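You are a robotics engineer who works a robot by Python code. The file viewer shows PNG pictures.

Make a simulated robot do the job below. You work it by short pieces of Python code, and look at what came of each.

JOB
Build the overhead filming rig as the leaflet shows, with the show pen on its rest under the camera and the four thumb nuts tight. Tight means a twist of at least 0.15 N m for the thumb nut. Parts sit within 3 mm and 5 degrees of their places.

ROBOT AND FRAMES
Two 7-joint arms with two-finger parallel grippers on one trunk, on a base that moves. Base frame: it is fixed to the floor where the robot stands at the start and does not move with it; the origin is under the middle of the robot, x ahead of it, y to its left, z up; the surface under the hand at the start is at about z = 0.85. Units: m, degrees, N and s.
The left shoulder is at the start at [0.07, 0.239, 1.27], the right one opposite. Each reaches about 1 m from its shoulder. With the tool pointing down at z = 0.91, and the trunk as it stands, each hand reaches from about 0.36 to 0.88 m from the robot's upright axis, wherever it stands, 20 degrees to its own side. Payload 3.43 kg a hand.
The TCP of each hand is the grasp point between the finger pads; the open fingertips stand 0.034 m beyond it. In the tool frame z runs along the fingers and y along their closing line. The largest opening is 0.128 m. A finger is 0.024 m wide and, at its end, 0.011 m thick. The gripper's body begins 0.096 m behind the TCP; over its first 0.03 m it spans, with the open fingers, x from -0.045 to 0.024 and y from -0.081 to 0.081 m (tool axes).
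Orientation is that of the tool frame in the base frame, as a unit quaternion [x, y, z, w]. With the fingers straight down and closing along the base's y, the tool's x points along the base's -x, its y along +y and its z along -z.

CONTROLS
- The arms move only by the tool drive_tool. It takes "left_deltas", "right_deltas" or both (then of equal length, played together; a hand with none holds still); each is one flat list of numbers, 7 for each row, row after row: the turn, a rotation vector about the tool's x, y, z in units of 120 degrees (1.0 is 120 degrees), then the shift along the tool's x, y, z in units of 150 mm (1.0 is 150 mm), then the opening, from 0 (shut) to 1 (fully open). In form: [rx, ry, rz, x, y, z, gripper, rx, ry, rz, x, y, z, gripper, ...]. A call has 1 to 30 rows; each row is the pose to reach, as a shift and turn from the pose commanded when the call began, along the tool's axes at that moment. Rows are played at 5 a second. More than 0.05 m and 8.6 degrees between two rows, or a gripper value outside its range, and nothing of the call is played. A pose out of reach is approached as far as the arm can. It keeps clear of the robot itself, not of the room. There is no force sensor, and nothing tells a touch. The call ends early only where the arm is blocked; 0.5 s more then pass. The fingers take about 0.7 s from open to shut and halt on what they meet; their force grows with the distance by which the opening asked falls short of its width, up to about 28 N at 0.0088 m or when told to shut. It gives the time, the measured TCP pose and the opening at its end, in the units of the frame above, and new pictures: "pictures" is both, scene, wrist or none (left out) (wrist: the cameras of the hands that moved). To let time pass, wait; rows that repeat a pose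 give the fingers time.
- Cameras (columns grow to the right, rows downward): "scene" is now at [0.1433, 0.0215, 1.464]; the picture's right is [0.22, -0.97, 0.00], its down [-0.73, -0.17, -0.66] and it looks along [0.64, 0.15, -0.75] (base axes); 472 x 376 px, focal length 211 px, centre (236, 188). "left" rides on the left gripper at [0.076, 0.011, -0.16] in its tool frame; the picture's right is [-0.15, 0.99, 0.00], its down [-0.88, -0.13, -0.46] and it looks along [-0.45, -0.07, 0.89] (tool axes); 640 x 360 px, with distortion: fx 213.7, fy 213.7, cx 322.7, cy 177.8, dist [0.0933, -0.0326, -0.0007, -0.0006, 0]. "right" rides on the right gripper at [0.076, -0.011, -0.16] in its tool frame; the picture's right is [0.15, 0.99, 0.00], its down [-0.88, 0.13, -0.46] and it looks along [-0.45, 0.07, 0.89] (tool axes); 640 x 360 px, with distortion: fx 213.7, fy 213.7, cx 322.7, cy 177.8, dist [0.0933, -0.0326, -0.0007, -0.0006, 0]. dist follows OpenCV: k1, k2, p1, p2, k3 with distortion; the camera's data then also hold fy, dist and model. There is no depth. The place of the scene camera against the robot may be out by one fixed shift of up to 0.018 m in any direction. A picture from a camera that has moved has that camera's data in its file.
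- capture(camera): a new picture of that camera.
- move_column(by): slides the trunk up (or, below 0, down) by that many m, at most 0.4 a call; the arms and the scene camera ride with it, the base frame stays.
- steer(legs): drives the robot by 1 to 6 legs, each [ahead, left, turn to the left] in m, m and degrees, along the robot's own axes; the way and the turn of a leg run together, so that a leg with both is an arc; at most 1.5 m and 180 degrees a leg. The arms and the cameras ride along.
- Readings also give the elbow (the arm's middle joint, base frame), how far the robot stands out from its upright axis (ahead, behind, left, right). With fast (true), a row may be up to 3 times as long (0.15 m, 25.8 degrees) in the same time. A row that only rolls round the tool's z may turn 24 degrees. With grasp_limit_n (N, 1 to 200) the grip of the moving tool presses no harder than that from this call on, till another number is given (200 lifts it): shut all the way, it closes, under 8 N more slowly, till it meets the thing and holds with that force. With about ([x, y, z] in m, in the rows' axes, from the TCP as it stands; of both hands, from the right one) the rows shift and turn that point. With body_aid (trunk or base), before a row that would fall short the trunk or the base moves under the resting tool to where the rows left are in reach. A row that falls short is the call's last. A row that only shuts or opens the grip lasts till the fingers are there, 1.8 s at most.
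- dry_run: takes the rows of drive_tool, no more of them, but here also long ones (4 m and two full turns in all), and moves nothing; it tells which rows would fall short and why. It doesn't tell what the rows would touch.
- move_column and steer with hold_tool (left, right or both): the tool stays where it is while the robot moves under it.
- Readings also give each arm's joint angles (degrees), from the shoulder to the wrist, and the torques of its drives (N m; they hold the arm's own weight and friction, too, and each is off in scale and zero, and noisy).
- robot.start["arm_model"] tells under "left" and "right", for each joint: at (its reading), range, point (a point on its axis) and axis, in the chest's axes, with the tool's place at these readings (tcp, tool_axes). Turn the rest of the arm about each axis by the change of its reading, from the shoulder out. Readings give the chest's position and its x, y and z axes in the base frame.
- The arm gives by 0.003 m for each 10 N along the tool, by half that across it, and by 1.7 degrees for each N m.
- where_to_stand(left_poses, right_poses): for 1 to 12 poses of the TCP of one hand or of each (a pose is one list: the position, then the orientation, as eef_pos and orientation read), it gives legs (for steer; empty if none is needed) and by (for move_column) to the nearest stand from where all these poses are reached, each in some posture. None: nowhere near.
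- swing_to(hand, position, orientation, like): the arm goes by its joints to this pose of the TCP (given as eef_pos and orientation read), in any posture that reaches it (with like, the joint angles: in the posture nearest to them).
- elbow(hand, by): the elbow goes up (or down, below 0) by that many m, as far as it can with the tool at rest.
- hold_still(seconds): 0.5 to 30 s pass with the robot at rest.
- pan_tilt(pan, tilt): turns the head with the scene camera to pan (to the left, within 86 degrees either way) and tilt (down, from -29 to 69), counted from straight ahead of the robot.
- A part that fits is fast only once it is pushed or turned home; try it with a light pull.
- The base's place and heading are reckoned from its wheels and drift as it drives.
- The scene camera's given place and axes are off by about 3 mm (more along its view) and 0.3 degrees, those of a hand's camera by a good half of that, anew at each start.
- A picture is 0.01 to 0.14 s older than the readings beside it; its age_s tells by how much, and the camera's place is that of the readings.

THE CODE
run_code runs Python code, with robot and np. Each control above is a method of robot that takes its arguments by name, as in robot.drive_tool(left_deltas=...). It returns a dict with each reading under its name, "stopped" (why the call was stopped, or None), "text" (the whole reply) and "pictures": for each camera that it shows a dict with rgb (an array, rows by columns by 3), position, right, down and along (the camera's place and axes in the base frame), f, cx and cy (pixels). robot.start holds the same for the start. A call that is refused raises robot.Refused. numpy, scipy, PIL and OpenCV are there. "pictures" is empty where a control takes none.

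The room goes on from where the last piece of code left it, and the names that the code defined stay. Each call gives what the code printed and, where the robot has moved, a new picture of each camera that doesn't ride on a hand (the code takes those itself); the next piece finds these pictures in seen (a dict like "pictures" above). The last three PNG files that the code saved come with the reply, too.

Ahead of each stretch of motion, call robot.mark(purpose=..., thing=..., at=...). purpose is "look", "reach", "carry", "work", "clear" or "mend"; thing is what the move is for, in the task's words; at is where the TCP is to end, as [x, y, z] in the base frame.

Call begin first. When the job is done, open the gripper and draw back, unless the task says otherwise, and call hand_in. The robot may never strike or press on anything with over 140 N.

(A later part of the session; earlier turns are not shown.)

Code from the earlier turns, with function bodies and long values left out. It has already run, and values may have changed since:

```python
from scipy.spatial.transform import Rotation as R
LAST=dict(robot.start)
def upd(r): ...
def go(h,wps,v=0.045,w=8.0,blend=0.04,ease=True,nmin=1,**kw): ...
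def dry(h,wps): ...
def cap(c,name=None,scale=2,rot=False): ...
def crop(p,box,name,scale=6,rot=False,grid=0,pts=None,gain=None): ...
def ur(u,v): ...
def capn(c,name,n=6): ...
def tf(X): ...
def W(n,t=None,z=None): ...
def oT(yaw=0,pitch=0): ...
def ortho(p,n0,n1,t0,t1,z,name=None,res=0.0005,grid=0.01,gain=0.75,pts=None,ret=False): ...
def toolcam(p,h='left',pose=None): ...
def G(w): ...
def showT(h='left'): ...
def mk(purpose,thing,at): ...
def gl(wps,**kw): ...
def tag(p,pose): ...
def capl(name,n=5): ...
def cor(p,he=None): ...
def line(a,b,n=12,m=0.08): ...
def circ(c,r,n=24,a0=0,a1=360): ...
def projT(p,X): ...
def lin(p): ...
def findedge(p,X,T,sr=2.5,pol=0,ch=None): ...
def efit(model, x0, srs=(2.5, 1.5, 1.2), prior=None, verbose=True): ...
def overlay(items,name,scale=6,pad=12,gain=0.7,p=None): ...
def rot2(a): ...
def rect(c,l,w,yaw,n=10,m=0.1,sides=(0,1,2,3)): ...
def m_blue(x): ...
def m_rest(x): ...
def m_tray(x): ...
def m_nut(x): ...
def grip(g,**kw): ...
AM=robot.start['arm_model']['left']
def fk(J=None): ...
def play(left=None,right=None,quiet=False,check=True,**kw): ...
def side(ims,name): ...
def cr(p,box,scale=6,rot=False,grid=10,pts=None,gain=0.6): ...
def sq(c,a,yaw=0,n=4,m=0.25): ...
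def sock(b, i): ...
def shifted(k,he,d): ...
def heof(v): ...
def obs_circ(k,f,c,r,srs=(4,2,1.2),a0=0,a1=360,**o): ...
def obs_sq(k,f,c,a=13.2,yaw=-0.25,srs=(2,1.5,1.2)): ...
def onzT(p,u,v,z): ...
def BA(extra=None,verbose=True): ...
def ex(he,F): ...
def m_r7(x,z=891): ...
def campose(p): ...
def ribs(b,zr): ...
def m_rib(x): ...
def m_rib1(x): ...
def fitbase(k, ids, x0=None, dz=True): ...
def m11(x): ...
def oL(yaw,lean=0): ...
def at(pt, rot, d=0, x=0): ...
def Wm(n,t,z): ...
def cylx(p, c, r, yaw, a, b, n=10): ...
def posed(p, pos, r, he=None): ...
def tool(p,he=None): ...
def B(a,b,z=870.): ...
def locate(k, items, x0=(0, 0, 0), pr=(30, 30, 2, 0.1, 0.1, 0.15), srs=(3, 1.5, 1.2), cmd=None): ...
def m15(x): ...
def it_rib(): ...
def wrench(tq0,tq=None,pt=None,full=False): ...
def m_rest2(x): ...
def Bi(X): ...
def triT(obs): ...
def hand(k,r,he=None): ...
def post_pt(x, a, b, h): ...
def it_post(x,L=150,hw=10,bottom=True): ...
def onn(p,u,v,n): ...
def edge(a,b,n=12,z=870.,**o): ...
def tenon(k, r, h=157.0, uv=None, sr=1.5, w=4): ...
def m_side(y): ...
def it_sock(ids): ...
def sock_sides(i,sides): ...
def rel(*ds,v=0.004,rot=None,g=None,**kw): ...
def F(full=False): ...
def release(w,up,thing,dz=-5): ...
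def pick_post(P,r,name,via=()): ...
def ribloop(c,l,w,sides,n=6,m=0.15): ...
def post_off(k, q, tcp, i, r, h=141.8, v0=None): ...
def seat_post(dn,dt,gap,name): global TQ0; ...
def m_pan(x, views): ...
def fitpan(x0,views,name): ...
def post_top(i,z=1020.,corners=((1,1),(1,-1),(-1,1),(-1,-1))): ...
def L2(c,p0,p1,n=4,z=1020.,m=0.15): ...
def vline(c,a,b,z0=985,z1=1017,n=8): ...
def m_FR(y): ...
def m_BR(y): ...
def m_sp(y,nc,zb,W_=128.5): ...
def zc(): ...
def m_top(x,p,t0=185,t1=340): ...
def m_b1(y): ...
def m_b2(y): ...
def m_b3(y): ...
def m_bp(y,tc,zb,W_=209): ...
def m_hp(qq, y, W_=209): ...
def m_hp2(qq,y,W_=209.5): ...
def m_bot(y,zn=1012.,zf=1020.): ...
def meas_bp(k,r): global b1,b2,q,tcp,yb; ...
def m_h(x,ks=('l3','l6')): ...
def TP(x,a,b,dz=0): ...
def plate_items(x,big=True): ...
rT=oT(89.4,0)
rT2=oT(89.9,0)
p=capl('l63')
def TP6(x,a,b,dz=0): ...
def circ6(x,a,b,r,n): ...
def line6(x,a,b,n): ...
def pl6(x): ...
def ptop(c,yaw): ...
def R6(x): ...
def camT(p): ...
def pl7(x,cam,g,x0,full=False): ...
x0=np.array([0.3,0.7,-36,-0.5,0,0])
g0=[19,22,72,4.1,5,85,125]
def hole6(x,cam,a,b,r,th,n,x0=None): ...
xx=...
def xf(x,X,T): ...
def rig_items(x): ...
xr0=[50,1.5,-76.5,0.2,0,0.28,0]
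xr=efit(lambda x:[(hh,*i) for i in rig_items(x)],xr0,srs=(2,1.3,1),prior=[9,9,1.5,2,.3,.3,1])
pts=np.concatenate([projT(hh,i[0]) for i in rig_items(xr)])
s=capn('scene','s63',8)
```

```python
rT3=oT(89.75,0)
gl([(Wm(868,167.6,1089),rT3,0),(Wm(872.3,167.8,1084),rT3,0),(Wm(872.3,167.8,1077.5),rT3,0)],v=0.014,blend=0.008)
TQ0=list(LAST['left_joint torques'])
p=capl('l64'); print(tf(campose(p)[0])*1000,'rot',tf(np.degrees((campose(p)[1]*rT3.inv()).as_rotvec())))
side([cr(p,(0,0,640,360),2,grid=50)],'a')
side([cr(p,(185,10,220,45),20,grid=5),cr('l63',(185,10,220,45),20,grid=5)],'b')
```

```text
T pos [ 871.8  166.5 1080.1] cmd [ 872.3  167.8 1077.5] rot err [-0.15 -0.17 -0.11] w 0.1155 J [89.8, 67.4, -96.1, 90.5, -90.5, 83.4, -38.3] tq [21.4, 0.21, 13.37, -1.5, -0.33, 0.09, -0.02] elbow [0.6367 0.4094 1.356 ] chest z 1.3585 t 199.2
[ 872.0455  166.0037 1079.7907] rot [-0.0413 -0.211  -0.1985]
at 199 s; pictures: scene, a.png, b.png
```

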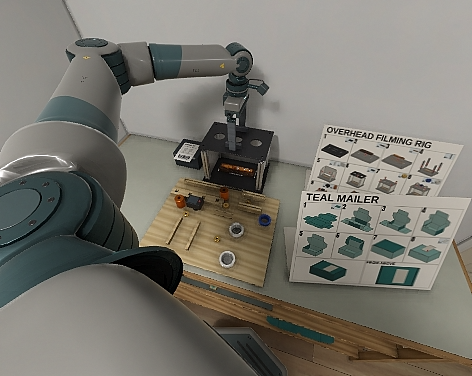

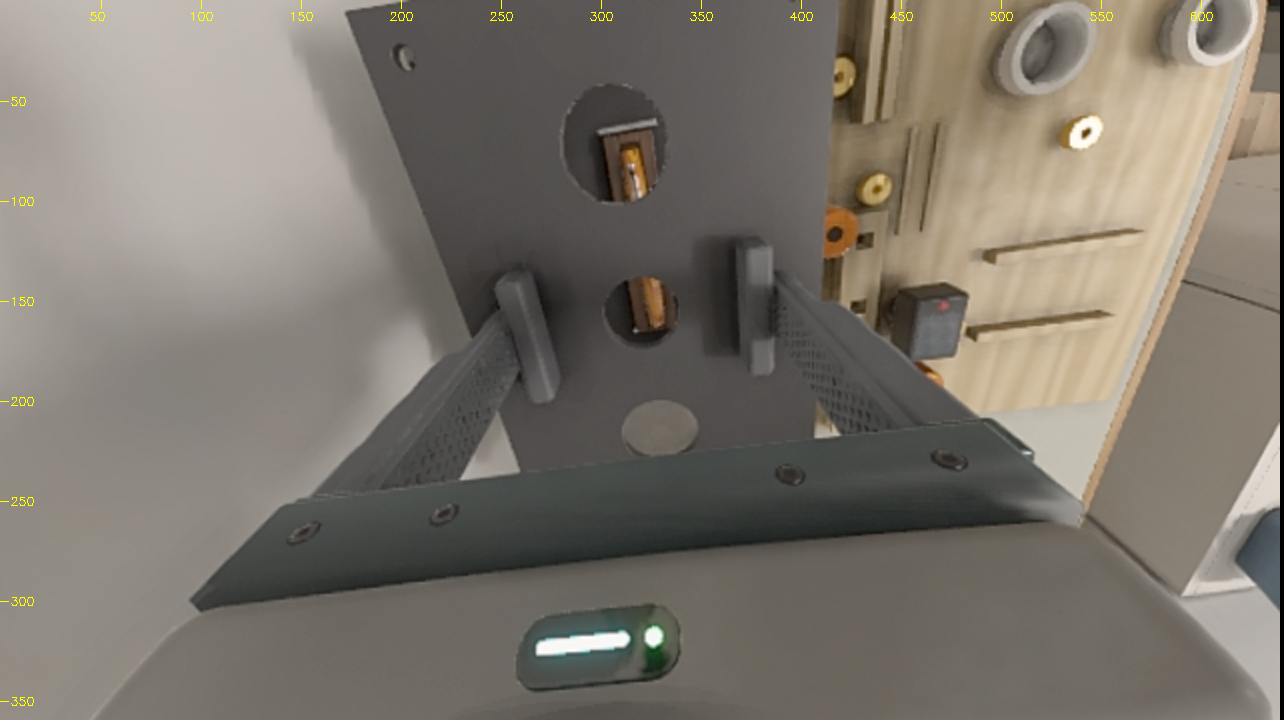

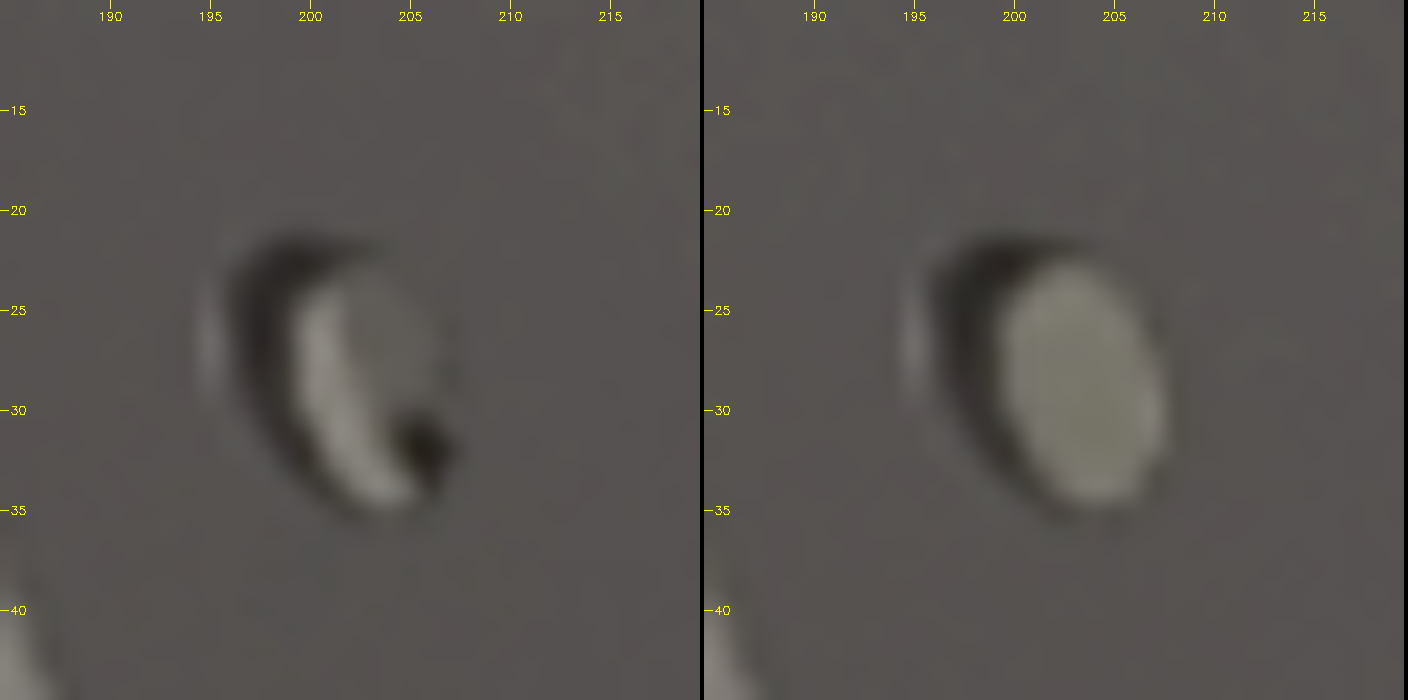

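```python
h4=hand('l64',rT3); cam4=camT(h4)
xP4=efit(lambda x:[(h4,*i) for i in pl7(x[:6],cam4,x[6:],x0)],list(x0)+g0,srs=(2.5,1.5,1.2),prior=[9,9,9,3,3,3,1,1,2,1,2,.02,2])
print('hole top',projT(h4,TP6(xP4,70,-110)),'bottom',projT(h4,TP6(xP4,70,-110,-4.5)))
def show(xr):
    P=[xf(xr,*ptop((70,-110,0),0))[0],xf(xr,*circ((70,-110,15.5),2.7,16))[0],circ6(xP4,70,-110,4.3,20)[0]]
    return cr('l64',(185,10,225,50),16,grid=5,pts=projT(h4,np.concatenate(P)))
side([show([0.7,2.5,-59.3,0,0,0.2]),show([0.7,0.6,-59.3,0,0,0.2])],'a')
side([cr('l64',(275,35,345,180),7),cr('l63',(275,35,345,180),7),cr('l64',(385,0,410,15),20,grid=5)],'b')
```

```text
fit [  0.37   0.42 -35.95  -0.46  -0.3   -0.04  18.35  21.38  72.13   4.1    5.15  85.   124.62] sd [0.05 0.08 0.09 0.02 0.06 0.09 0.07 0.06 0.09 0.71 0.28 0.01 0.1 ] med res 0.09 n=108
hole top [201.4748  28.0006] bottom [204.4675  28.9085]
at 199 s; pictures: a.png, b.png
```

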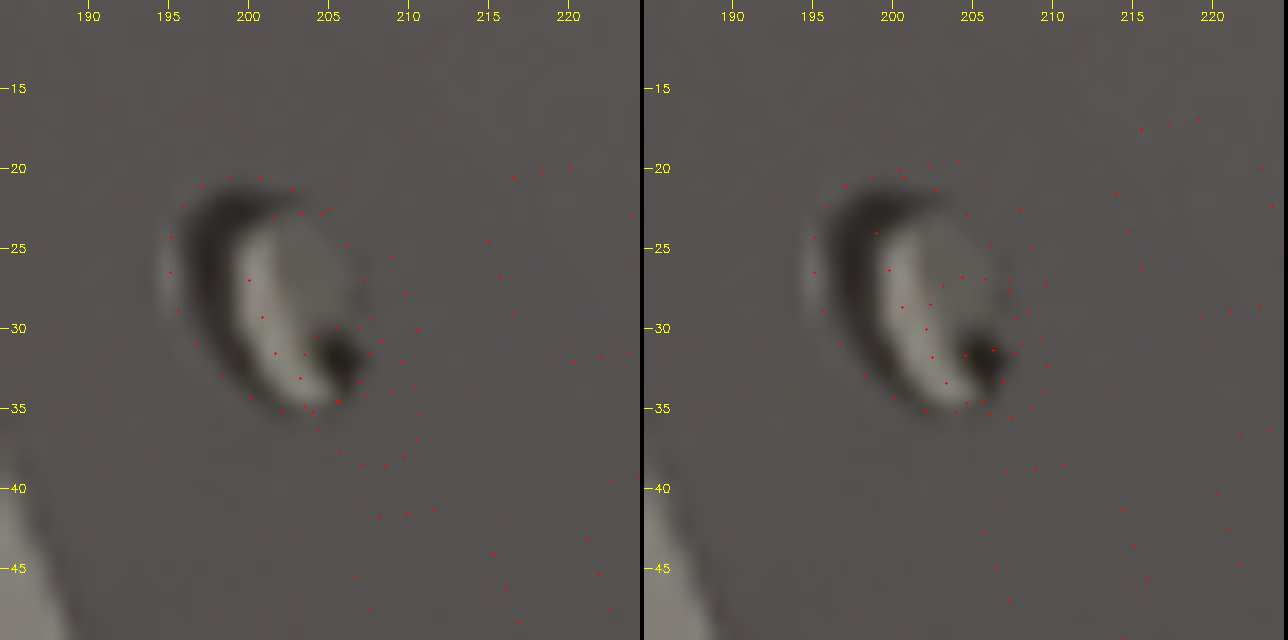

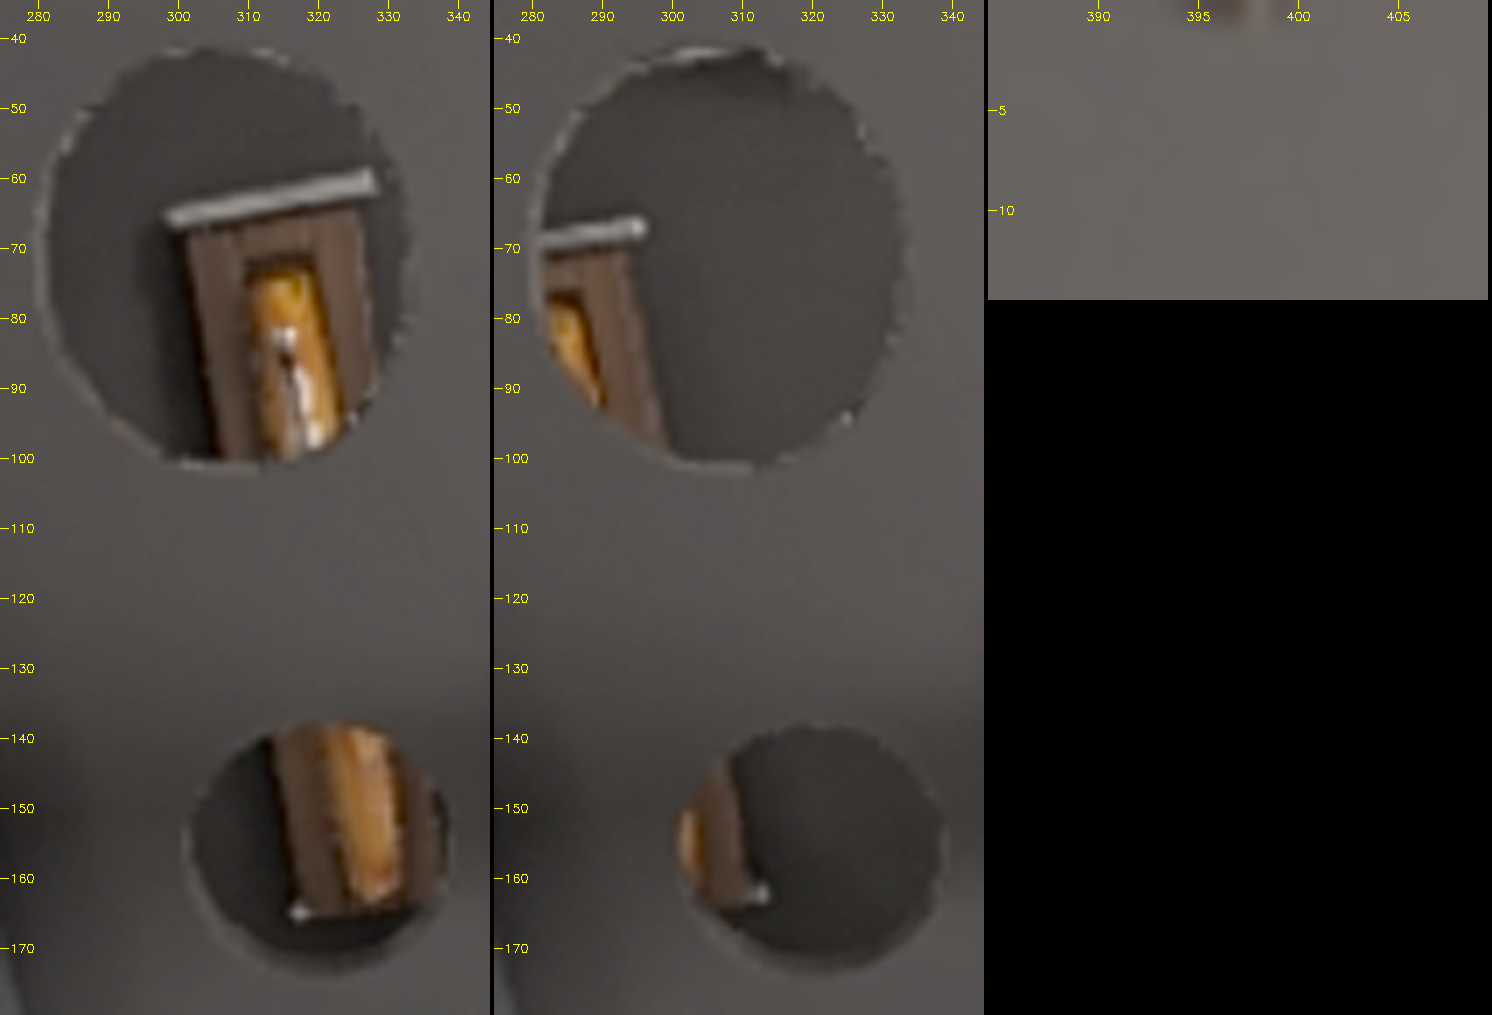

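```python
rT4=oT(90.0,0)
gl([(Wm(872.2,169.7,1076),rT4,0)],v=0.002)
p=capl('l65'); print(tf(campose(p)[0])*1000,'rot',tf(np.degrees((campose(p)[1]*rT4.inv()).as_rotvec()))); F()
h4=hand('l65',rT4); cam4=camT(h4)
xP4=efit(lambda x:[(h4,*i) for i in pl7(x[:6],cam4,x[6:],x0)],list(x0)+g0,srs=(2.5,1.5,1.2),prior=[9,9,9,3,3,3,1,1,2,1,2,.02,2])
def show(k,xr):
    P=[xf(xr,*ptop((70,-110,0),0))[0],xf(xr,*circ((70,-110,15.5),2.7,16))[0],circ6(xP4,70,-110,4.3,20)[0]]
    return cr(k,(185,10,225,50),16,grid=5,pts=projT(h4,np.concatenate(P)))
side([show('l65',[xP4[0],xP4[1],-57.8,xP4[3],0,0.2]),cr('l65',(185,10,225,50),16,grid=5)],'a')
```

```text
T pos [ 871.5  169.  1078. ] cmd [ 872.2  169.7 1076. ] rot err [ 0.01 -0.16 -0.04] w 0.1155 J [89.6, 67.6, -96.1, 90.5, -90.5, 83.3, -38.0] tq [20.96, 1.19, 13.42, -1.64, -0.29, 0.19, -0.04] elbow [0.634  0.4141 1.3519] chest z 1.3585 t 200.2
[ 871.9261  168.5948 1077.6515] rot [-0.0553 -0.1192  0.0083]
force [-0.4  0.7  0.1]
fit [  0.37   0.39 -35.89  -0.26  -0.21  -0.14  18.3   21.28  71.94   4.1    4.9   85.   124.54] sd [0.04 0.08 0.09 0.02 0.06 0.09 0.07 0.07 0.09 0.76 0.28 0.02 0.11] med res 0.10 n=114
at 200 s; pictures: scene, a.png
```

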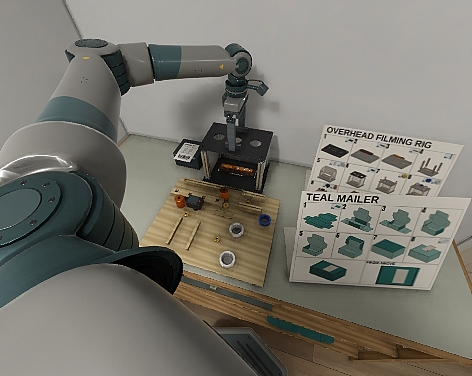

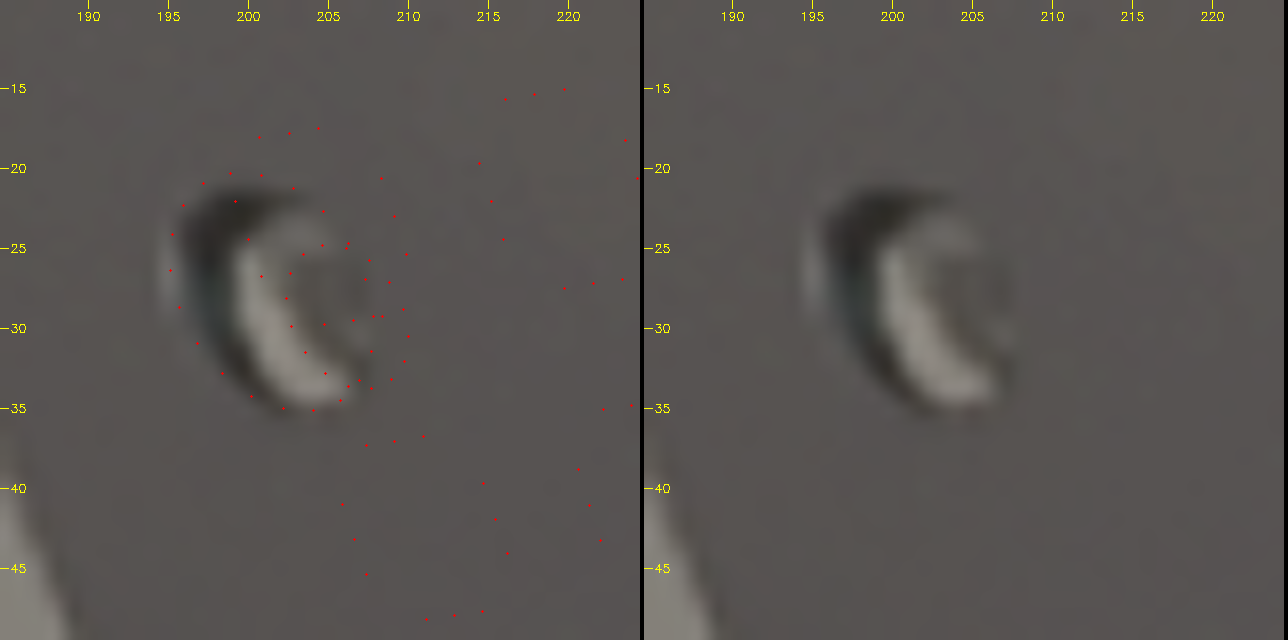

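```python
rT4=oT(89.85,0)
gl([(Wm(872.2,169.3,1068),rT4,0)],v=0.002)
f=F(True)
p=capl('l66'); print(tf(campose(p)[0])*1000,'rot',tf(np.degrees((campose(p)[1]*rT4.inv()).as_rotvec())))
side([cr('l66',(185,10,225,50),16,grid=5),cr('l66',(380,0,410,20),16,grid=5)],'a')
```

```text
T pos [ 872.1  167.2 1070.4] cmd [ 872.2  169.3 1068. ] rot err [ 0.01 -0.16  0.11] w 0.1155 J [88.8, 67.4, -96.2, 90.3, -90.8, 82.4, -38.0] tq [20.95, 0.55, 13.39, -1.71, -0.34, 0.16, 0.04] elbow [0.6328 0.4145 1.3493] chest z 1.3585 t 202.0
force [ 0.2  0.5 -0.3 -0.1  0.1  0.1]
[ 872.3035  167.1277 1070.6312] rot [-0.0094 -0.2102  0.1663]
at 202 s; pictures: scene, a.png
```

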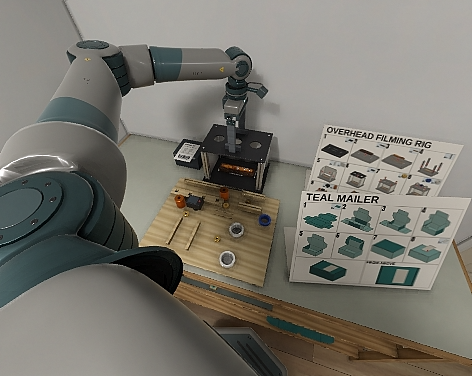

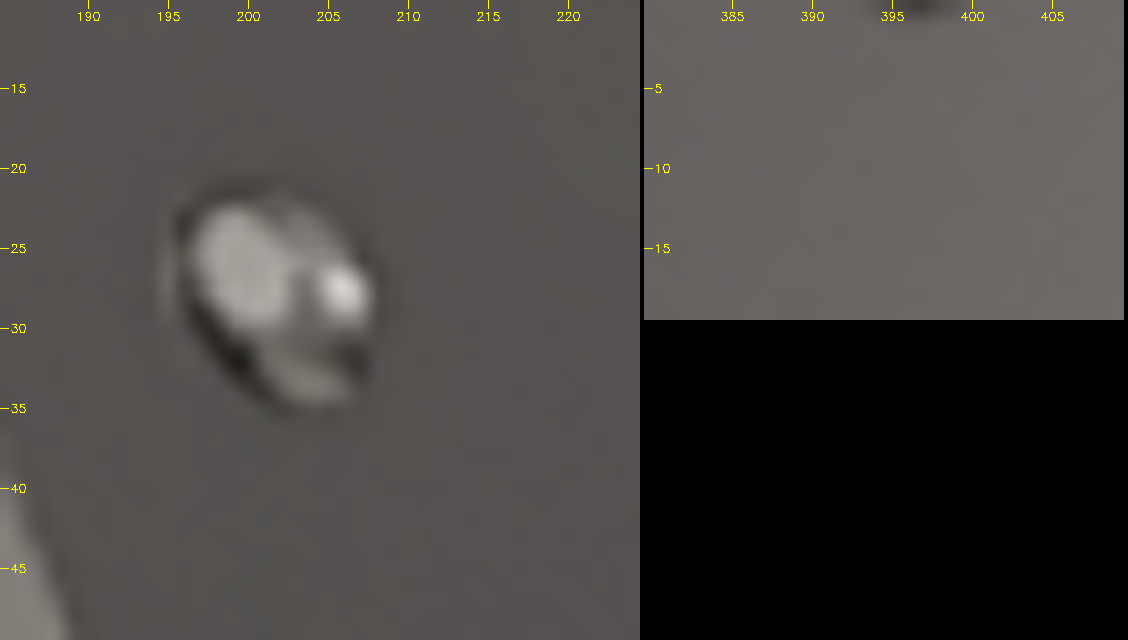

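```python
gl([(Wm(872.2,169.3,1054.5),rT4,0)],v=0.003)
f=F(True)
p=capl('l67'); print(tf(campose(p)[0])*1000,'rot',tf(np.degrees((campose(p)[1]*rT4.inv()).as_rotvec())))
h4=hand('l67',rT4); cam4=camT(h4)
xP5=efit(lambda x:[(h4,*i) for i in pl7(x[:6],cam4,x[6:],x0)],list(x0)+g0,srs=(2.5,1.5,1.2),prior=[9,9,9,3,3,3,1,1,2,1,2,.02,2])
s=capn('scene','s67',8)
side([cr('l67',(175,5,225,55),12,grid=5),cr(s,(190,115,285,200),8,gain=0.5)],'a')
side([cr(p,(0,0,640,360),2,grid=50)],'b')
```

```text
T pos [ 871.5  167.5 1062.2] cmd [ 872.2  169.3 1054.5] rot err [-0.01  0.16 -0.05] w 0.1155 J [87.8, 67.1, -96.2, 89.5, -90.8, 81.6, -38.5] tq [16.5, 1.04, 9.75, -0.08, -0.44, -0.03, 0.23] elbow [0.6395 0.4112 1.3486] chest z 1.3594 t 203.4
force [-8.1  1.2 -9.1 -0.3 -2.1  0.3]
[ 872.2142  168.0565 1061.9619] rot [-0.0991  0.0384  0.1127]
fit [  0.44   0.4  -35.97  -0.43  -0.45   0.05  18.18  21.16  71.99   4.1    4.29  85.   124.44] sd [0.06 0.1  0.12 0.03 0.09 0.11 0.09 0.08 0.1  0.93 0.36 0.02 0.14] med res 0.12 n=114
at 203 s; pictures: scene, a.png, b.png
```

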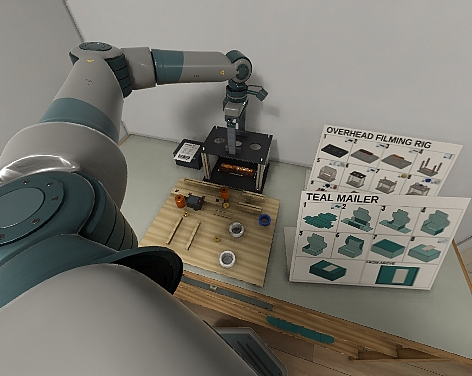

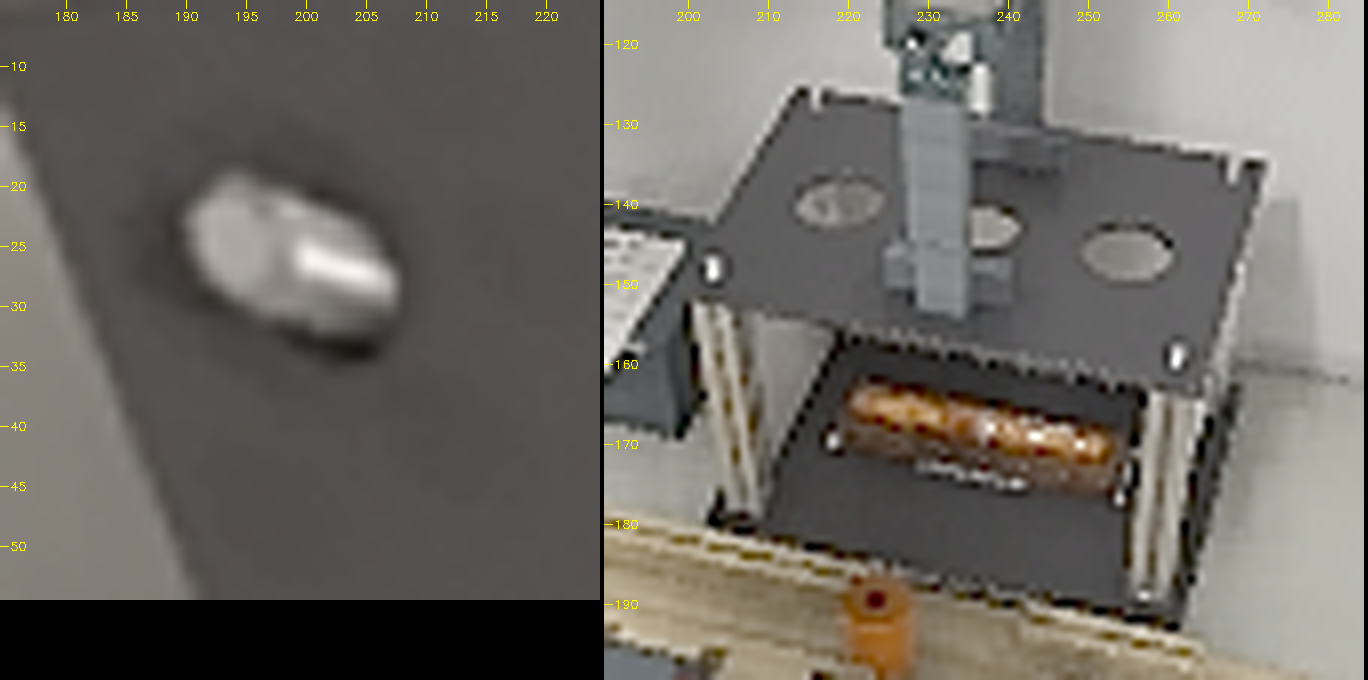

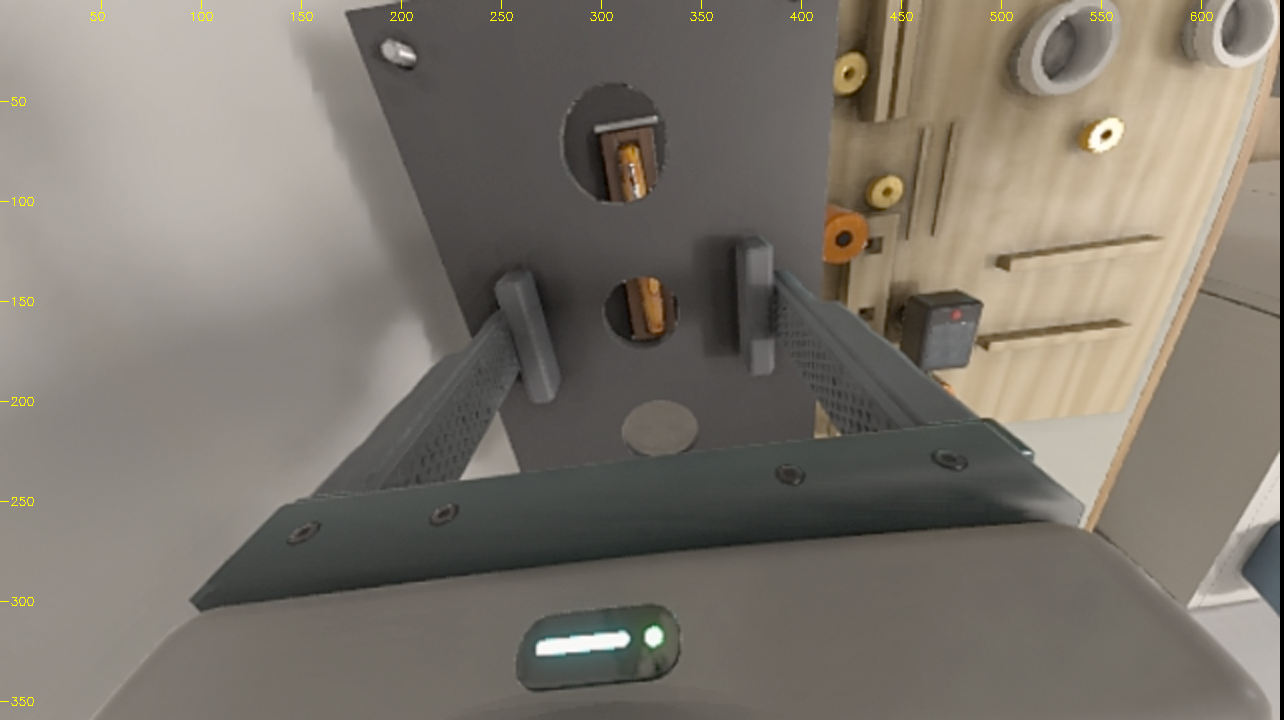

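```python
for k,uvs in(('l63',[(495.5,72.5),(443.5,163.5)]),('l65',[(541,66),(437,94),(420,38)]),('l67',[(550.5,67),(442,95.5),(424.5,36.5)])):
    for uv in uvs: print(k,uv,onzT(k,*uv,870.4).round(1))
side([cr('l63',(405,135,470,185),10),cr(s,(160,185,250,260),10,gain=0.5)],'a')
side([cr('l67',(405,15,465,115),9),cr('l67',(530,45,575,90),9),cr('l62',(125,20,180,75),12)],'b')
```

```text
l63 (495.5, 72.5) [547.3 147.9 870.4]
l63 (443.5, 163.5) [607.5 292.5 870.4]
l65 (541, 66) [548.2 146.5 870.4]
l65 (437, 94) [688.8 160.3 870.4]
l65 (420, 38) [720.   82.6 870.4]
l67 (550.5, 67) [547.4 147.4 870.4]
l67 (442, 95.5) [688.2 160.4 870.4]
l67 (424.5, 36.5) [719.8  81.8 870.4]
at 203 s; pictures: a.png, b.png
```

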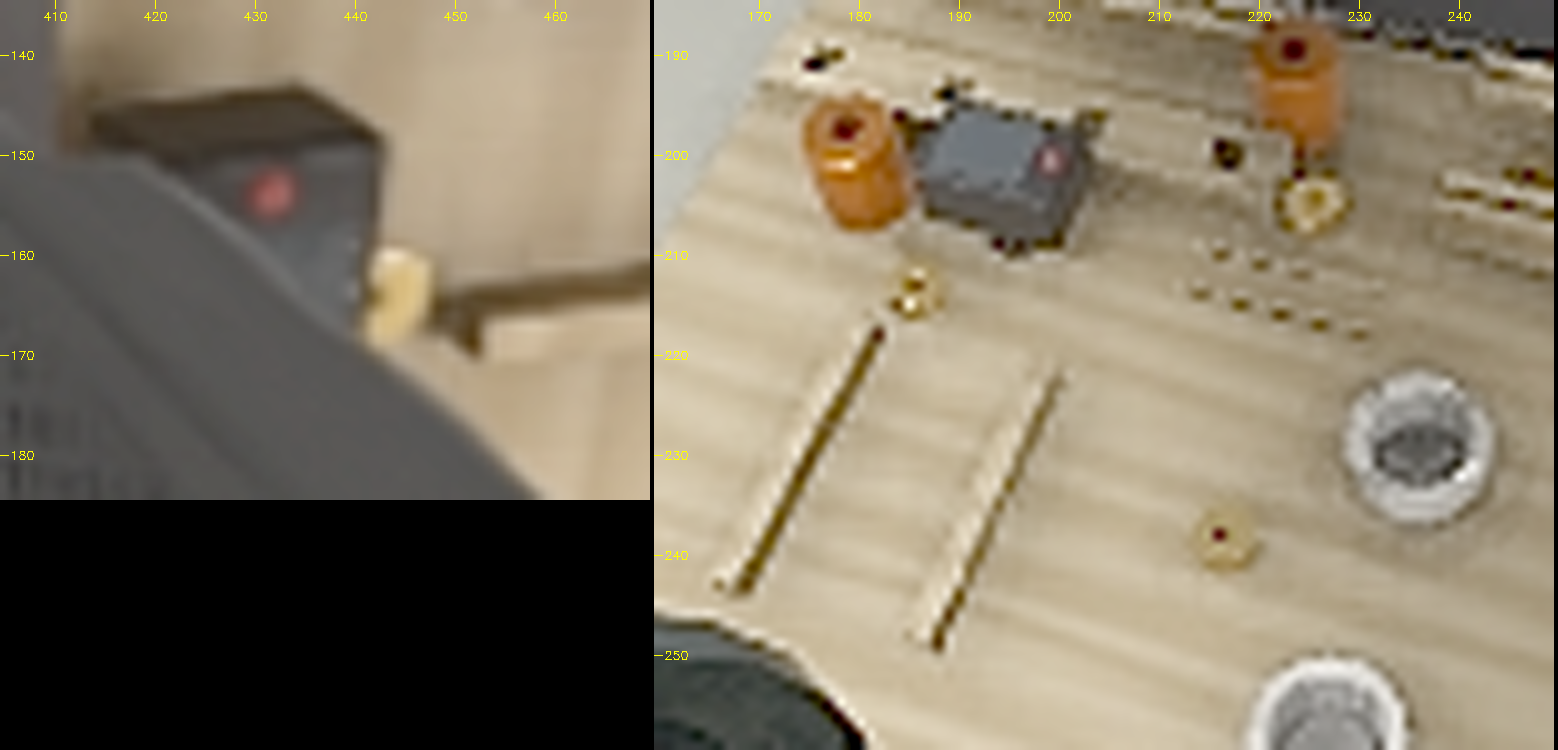

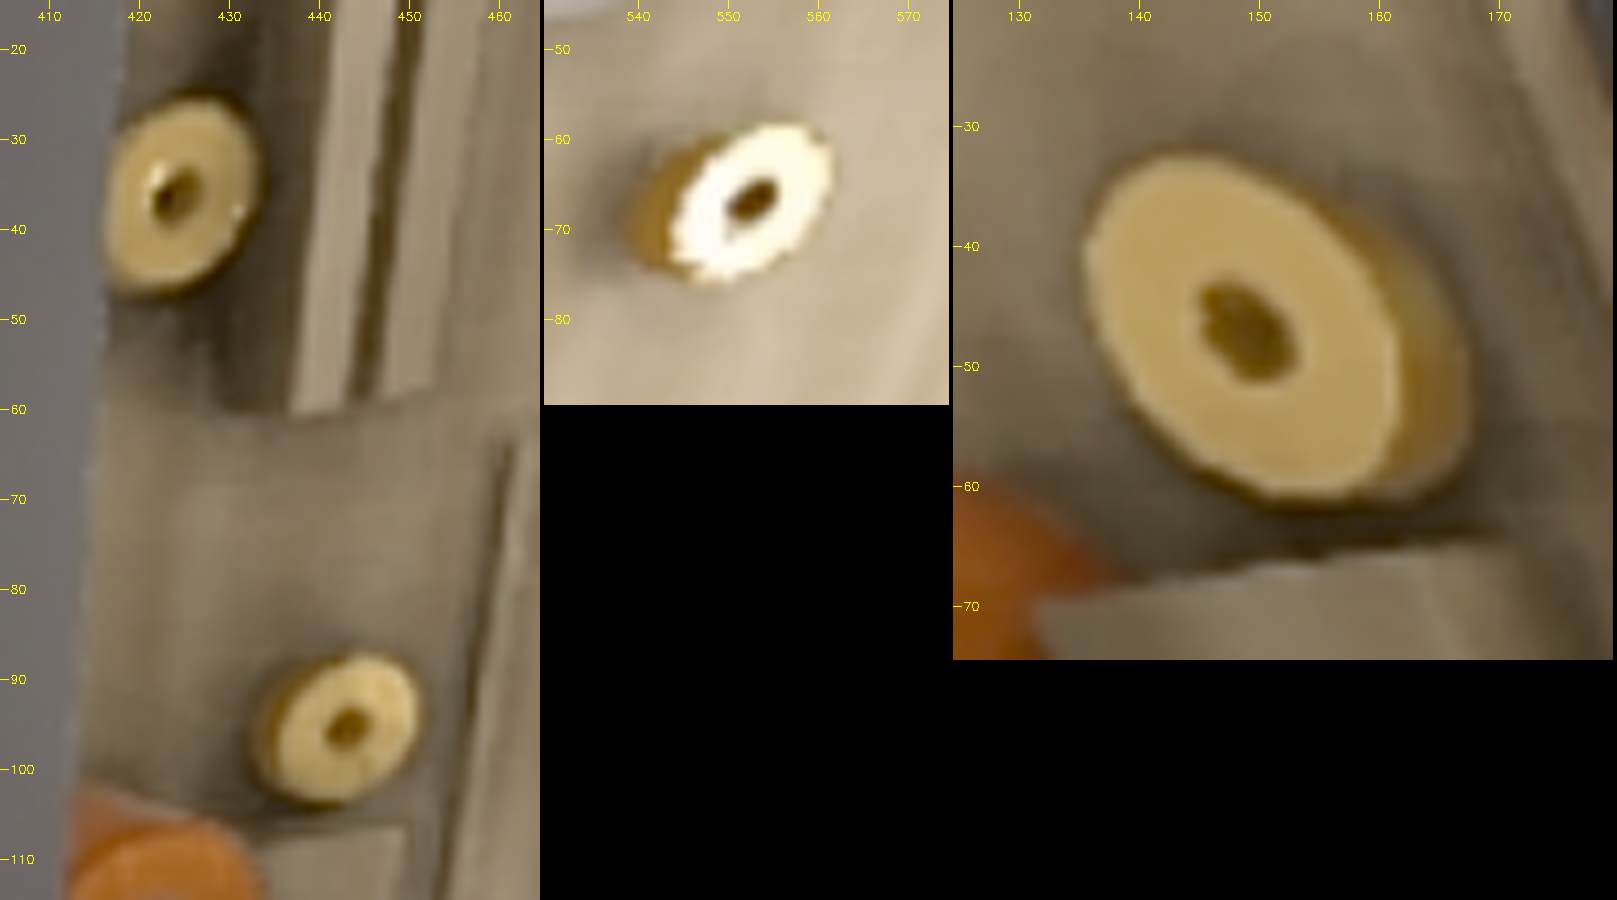

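```python
def far_arc(p,c,r,n=10,half=70,near=False):
    d=np.array(c[:2])-camT(p)[:2]; a=np.degrees(np.arctan2(d[1],d[0]))+(180 if near else 0)
    return a-half,a+half
YEL=[1,0.6,-1.6]
def nut_items(p,x,c0,hole=True,bottom=True):
    n,t,zt,r,rh,hh=x
    it=[(p,*circ((n,t,zt),r,28),dict(pol=-1))]
    if hole: it.append((p,*circ((n,t,zt),rh,10),dict(pol=1)))
    if bottom:
        a0,a1=far_arc(p,c0,r,near=True,half=45); it.append((p,*circ((n,t,zt-hh),r,8,a0,a1),dict(ch=YEL)))
    return it
for ks in(['l60','l62','l67'],['l60','l67'],['l62','l65']):
    ps=[cor(k) for k in ks]
    x=efit(lambda x:sum([nut_items(q,x,(687,160.5),bottom=k in('l60','l62')) for k,q in zip(ks,ps)],[]),[686.5,160.5,870.4,11,3.2,11],srs=(2.5,1.5,1.2))
ims=[]
for k in('l60','l62'):
    q=cor(k); y=efit(lambda y:nut_items(q,[y[0],y[1],869,*y[2:]],(687,160.5)),[686.5,160.5,11,3.2,11],srs=(2.5,1.5,1.2))
    uv=projT(q,[y[0],y[1],869]); ims.append(cr(q,(uv[0]-22,uv[1]-22,uv[0]+26,uv[1]+22),14,pts=np.concatenate([projT(q,i[1]) for i in nut_items(q,[y[0],y[1],869,*y[2:]],(687,160.5))])))
side(ims,'a')
print(AM['range'])
```

```text
fit [686.65 161.29 870.63  10.74   3.4    8.33] sd [0.13 0.1  0.2  0.08 0.14 0.29] med res 0.27 n=130
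fit [686.52 161.02 870.51  10.73   3.34   8.23] sd [0.09 0.06 0.13 0.05 0.08 0.23] med res 0.18 n=84
fit [686.89 161.7  870.75  10.79   3.43   8.46] sd [0.13 0.08 0.19 0.07 0.1  0.33] med res 0.22 n=84
fit [687.59 160.83  10.91   3.32   8.11] sd [0.04 0.03 0.03 0.05 0.13] med res 0.10 n=46
fit [688.09 161.54  10.94   3.42   8.38] sd [0.04 0.03 0.03 0.05 0.15] med res 0.10 n=46
[[-66.0, 170.0], [-23.0, 147.0], [-147.0, 147.0], [2.0, 144.0], [-164.0, 164.0], [-115.0, 115.0], [-172.0, 172.0]]
at 203 s; pictures: a.png
```

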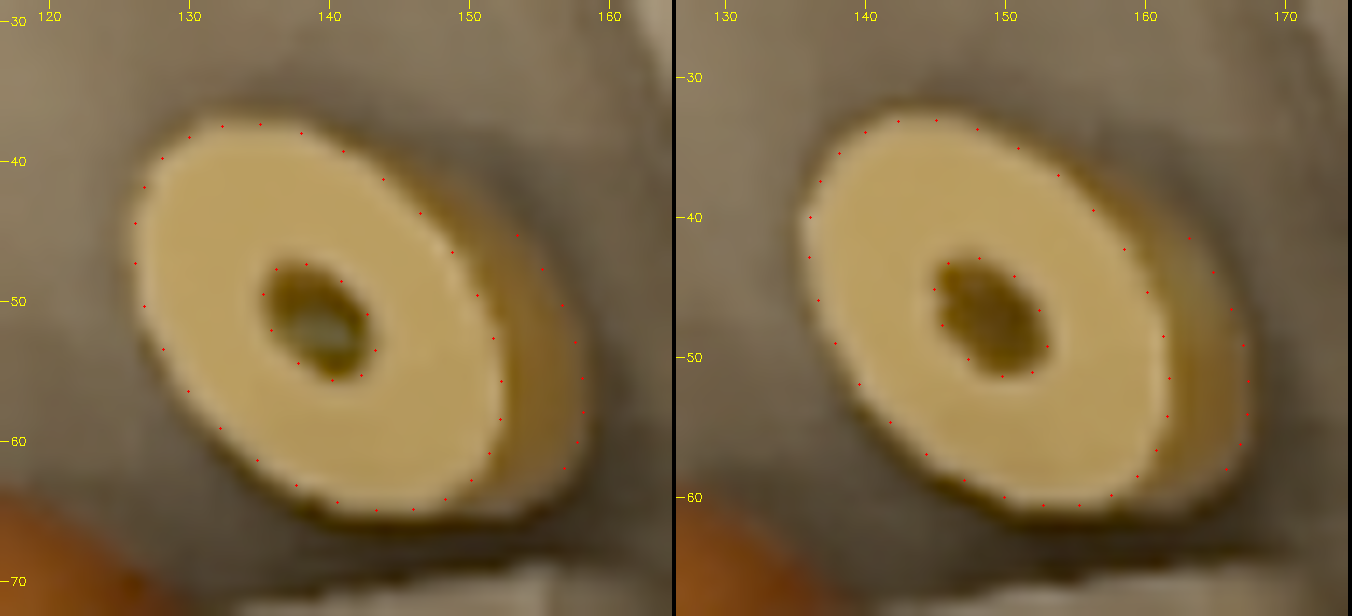

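```python
p0=Wm(872.0,168.3,1059)
mk('clear','top plate',Wm(872,168.3,1092))
play(left=[(p0,rT4,0),(p0,rT4,1.0),(p0,rT4,1.0),(p0,rT4,1.0)],quiet=True)
gl([(Wm(872,168.3,1092),rT4,1.0)],v=0.015,ease=False)
rN=oT(180,0)
mk('reach','thumb nut',Wm(546.5,147.3,894.5))
gl([(Wm(740,160,1092),oT(120,0),G(0.08)),(Wm(600,150,975),oT(168,0),G(0.05)),(Wm(548,147.3,922),rN,G(0.044))],v=0.04,blend=0.05)
p=capl('l68'); print(tf(campose(p)[0])*1000,'rot',tf(np.degrees((campose(p)[1]*rN.inv()).as_rotvec())))
y=efit(lambda y:nut_items(p,[y[0],y[1],870.5,y[2],3.3,8.3],(546,147),bottom=False),[546.5,147.3,11],srs=(4,1.5,1.2))
uv=projT(p,[y[0],y[1],870.5])
side([cr(p,(0,0,640,360),2,grid=50)],'a')
side([cr(p,(uv[0]-45,uv[1]-30,uv[0]+45,uv[1]+40),10,pts=np.concatenate([projT(p,i[1]) for i in nut_items(p,[y[0],y[1],870.5,y[2],3.3,8.3],(546,147))]))],'b')
```

```text
T pos [ 871.7  167.5 1094.3] cmd [ 872.   168.3 1092. ] rot err [ 0.03 -0.48  0.04] w 0.1281 J [90.4, 67.6, -94.7, 90.8, -90.4, 85.3, -37.7] tq [20.51, 0.86, 12.58, -1.28, -0.2, 0.28, 0.05] elbow [0.6329 0.4132 1.3603] chest z 1.3594 t 205.6
T pos [547.1 147.9 920.4] cmd [548.  147.3 922. ] rot err [-0.09 -0.35 -0.09] w 0.044 J [67.9, 73.5, -109.5, 140.6, -127.6, 70.8, 103.9] tq [10.82, 6.72, 8.55, 3.03, -0.33, 0.23, -0.01] elbow [0.5955 0.4562 1.2897] chest z 1.3548 t 209.0
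[550.2535 146.9127 920.4322] rot [-0.1246 -0.3384 -0.1023]
fit [544.94 148.86  10.05] sd [0.09 0.09 0.06] med res 0.16 n=38
at 209 s; pictures: scene, a.png, b.png
```

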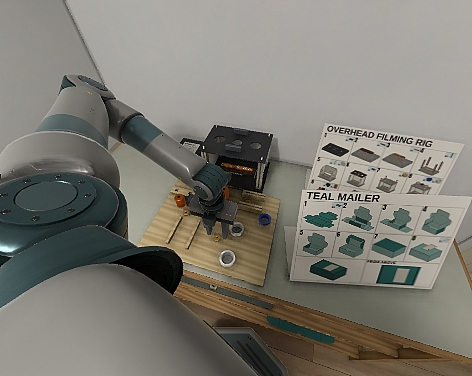

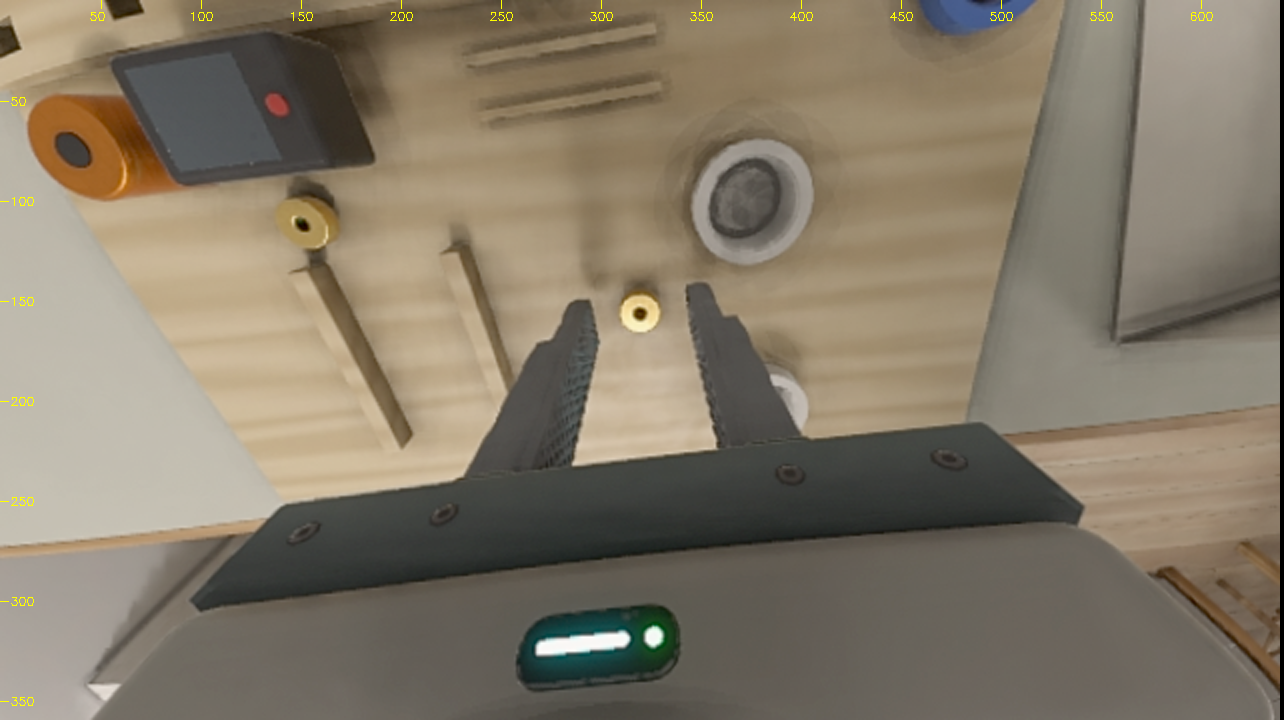

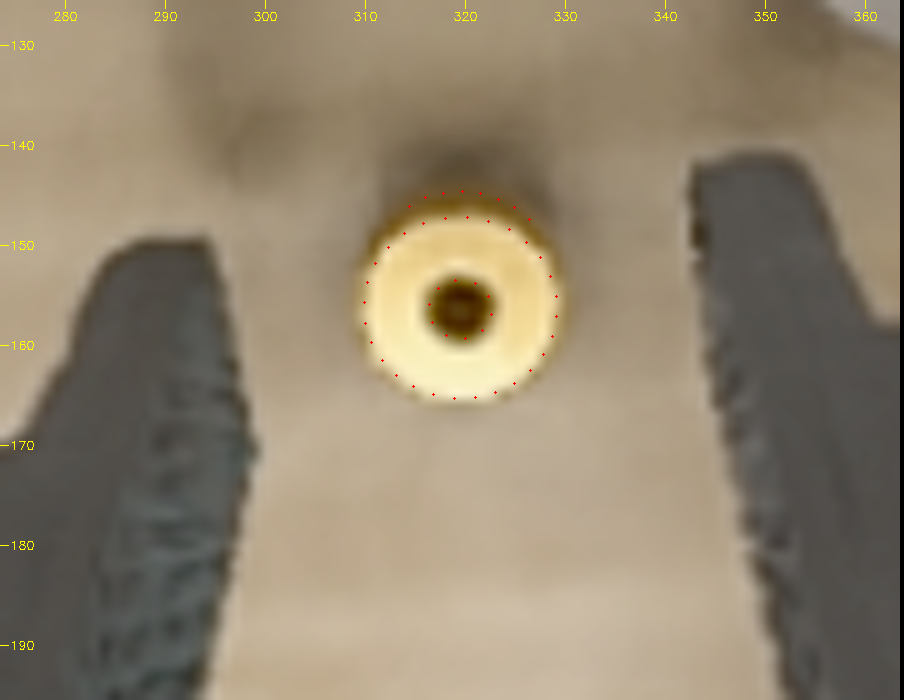

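```python
def centre(k,c,z=870.,r=10.3):
    q=cor(k); y=efit(lambda y:nut_items(q,[y[0],y[1],z,y[2],3.3,8.3],c,bottom=False),[c[0],c[1],r],srs=(4,1.5,1.2),verbose=False)
    return projT(q,[y[0],y[1],z]),y
obs=[]
for k,c in(('l63',(547,148)),('l65',(548,146.5)),('l67',(547.4,147.4)),('l68',(545,149))):
    uv,y=centre(k,c); print(k,uv,y); obs.append((k,*uv))
for o in obs[:3]: print(triT([o,obs[3]]))
print('N4',centre('l68',onzT('l68',151,112,870)[:2]))
print('ends of chocks etc.')
side([cr('l68',(125,80,185,140),12),cr('l63',(475,55,515,90),12),cr('l67',(530,45,575,90),12)],'a')
```

```text
l63 [496.3975  72.8262] [545.6544 148.6412  10.4046]
l65 [543.6064  66.7141] [543.9961 148.189   10.2643]
l67 [552.6613  67.062 ] [544.1009 147.9593  10.1682]
l68 [319.5603 156.4696] [544.7491 148.8979  10.0757]
(array([543.5664, 149.1343, 866.9448]), [array([0., 0.]), array([-0.,  0.])])
(array([545.1603, 148.4023, 871.3034]), [array([-0.1,  0.3]), array([0.4, 0. ])])
(array([545.0092, 148.3583, 870.9381]), [array([-0.2,  0.4]), array([0.5, 0. ])])
N4 (array([150.6719, 111.9115]), array([609.5975, 294.1838,  10.7654]))
ends of chocks etc.
at 209 s; pictures: a.png
```

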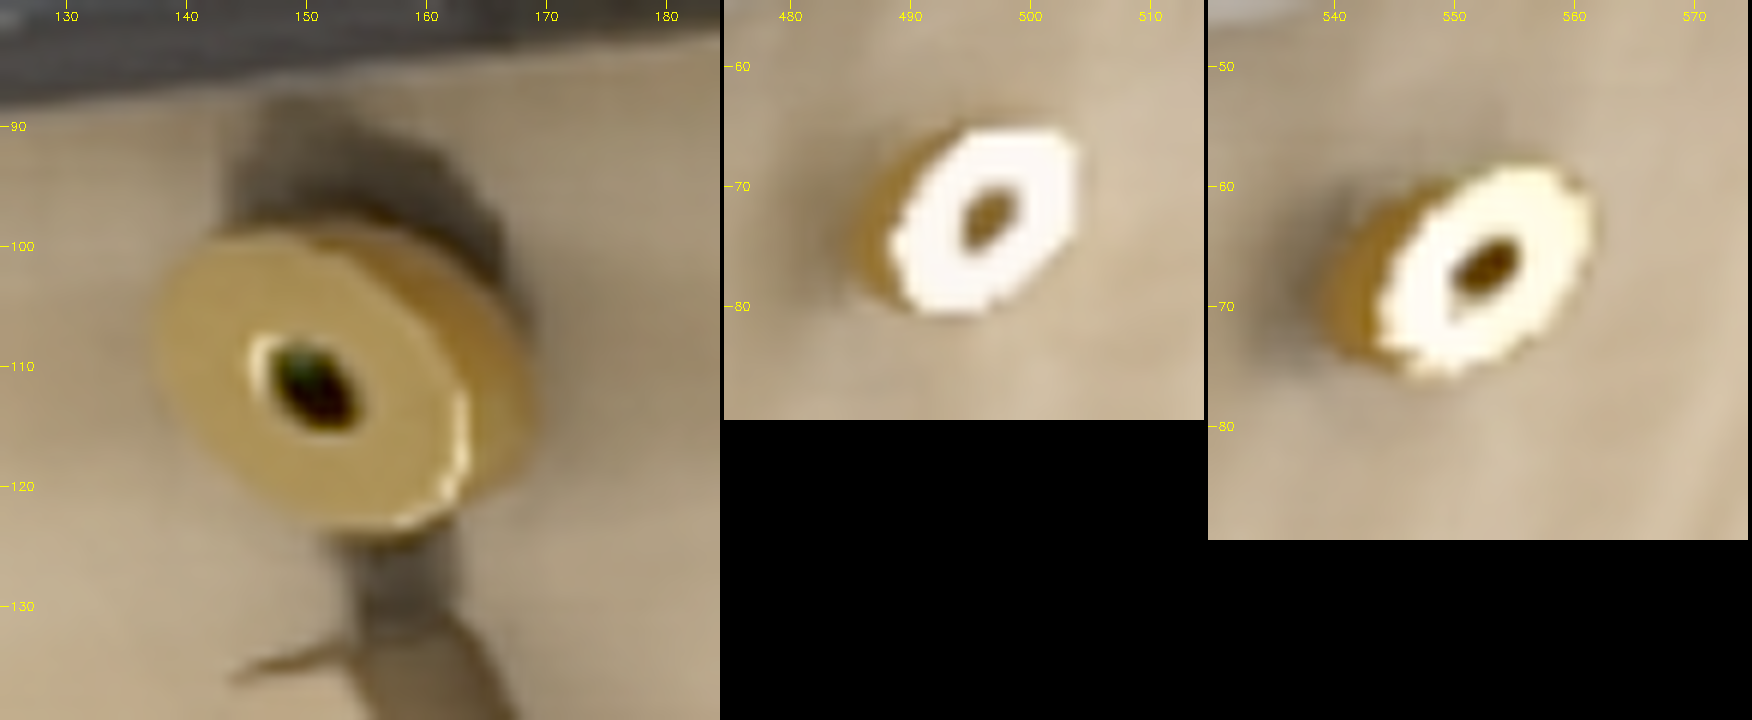

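```python
gl([(Wm(543.3,148.8,908),rN,G(0.04)),(Wm(543.3,148.8,896.5),rN,G(0.04))],v=0.008,blend=0.005)
TQ0=list(LAST['left_joint torques'])
p=capl('l69'); print(tf(campose(p)[0])*1000,'rot',tf(np.degrees((campose(p)[1]*rN.inv()).as_rotvec())))
uv,y=centre('l69',(544.5,148.8)); print(y,'rel',y[:2]-tf(campose(p)[0])[:2]*1000)
side([cr(p,(uv[0]-45,uv[1]-35,uv[0]+45,uv[1]+40),10,pts=[uv])],'b')
```

```text
T pos [544.2 149.8 897.4] cmd [543.3 148.8 896.5] rot err [-0.2  -0.36 -0.09] w 0.0398 J [64.4, 72.2, -110.2, 138.8, -131.5, 68.7, 105.2] tq [10.96, 7.66, 8.02, 3.39, -0.38, 0.22, 0.01] elbow [0.5933 0.4498 1.2762] chest z 1.3548 t 211.1
[544.3466 148.7838 896.7287] rot [-0.1279 -0.2639  0.0615]
[544.5037 149.5715  10.1062] rel [0.1571 0.7876]
at 211 s; pictures: scene, b.png
```

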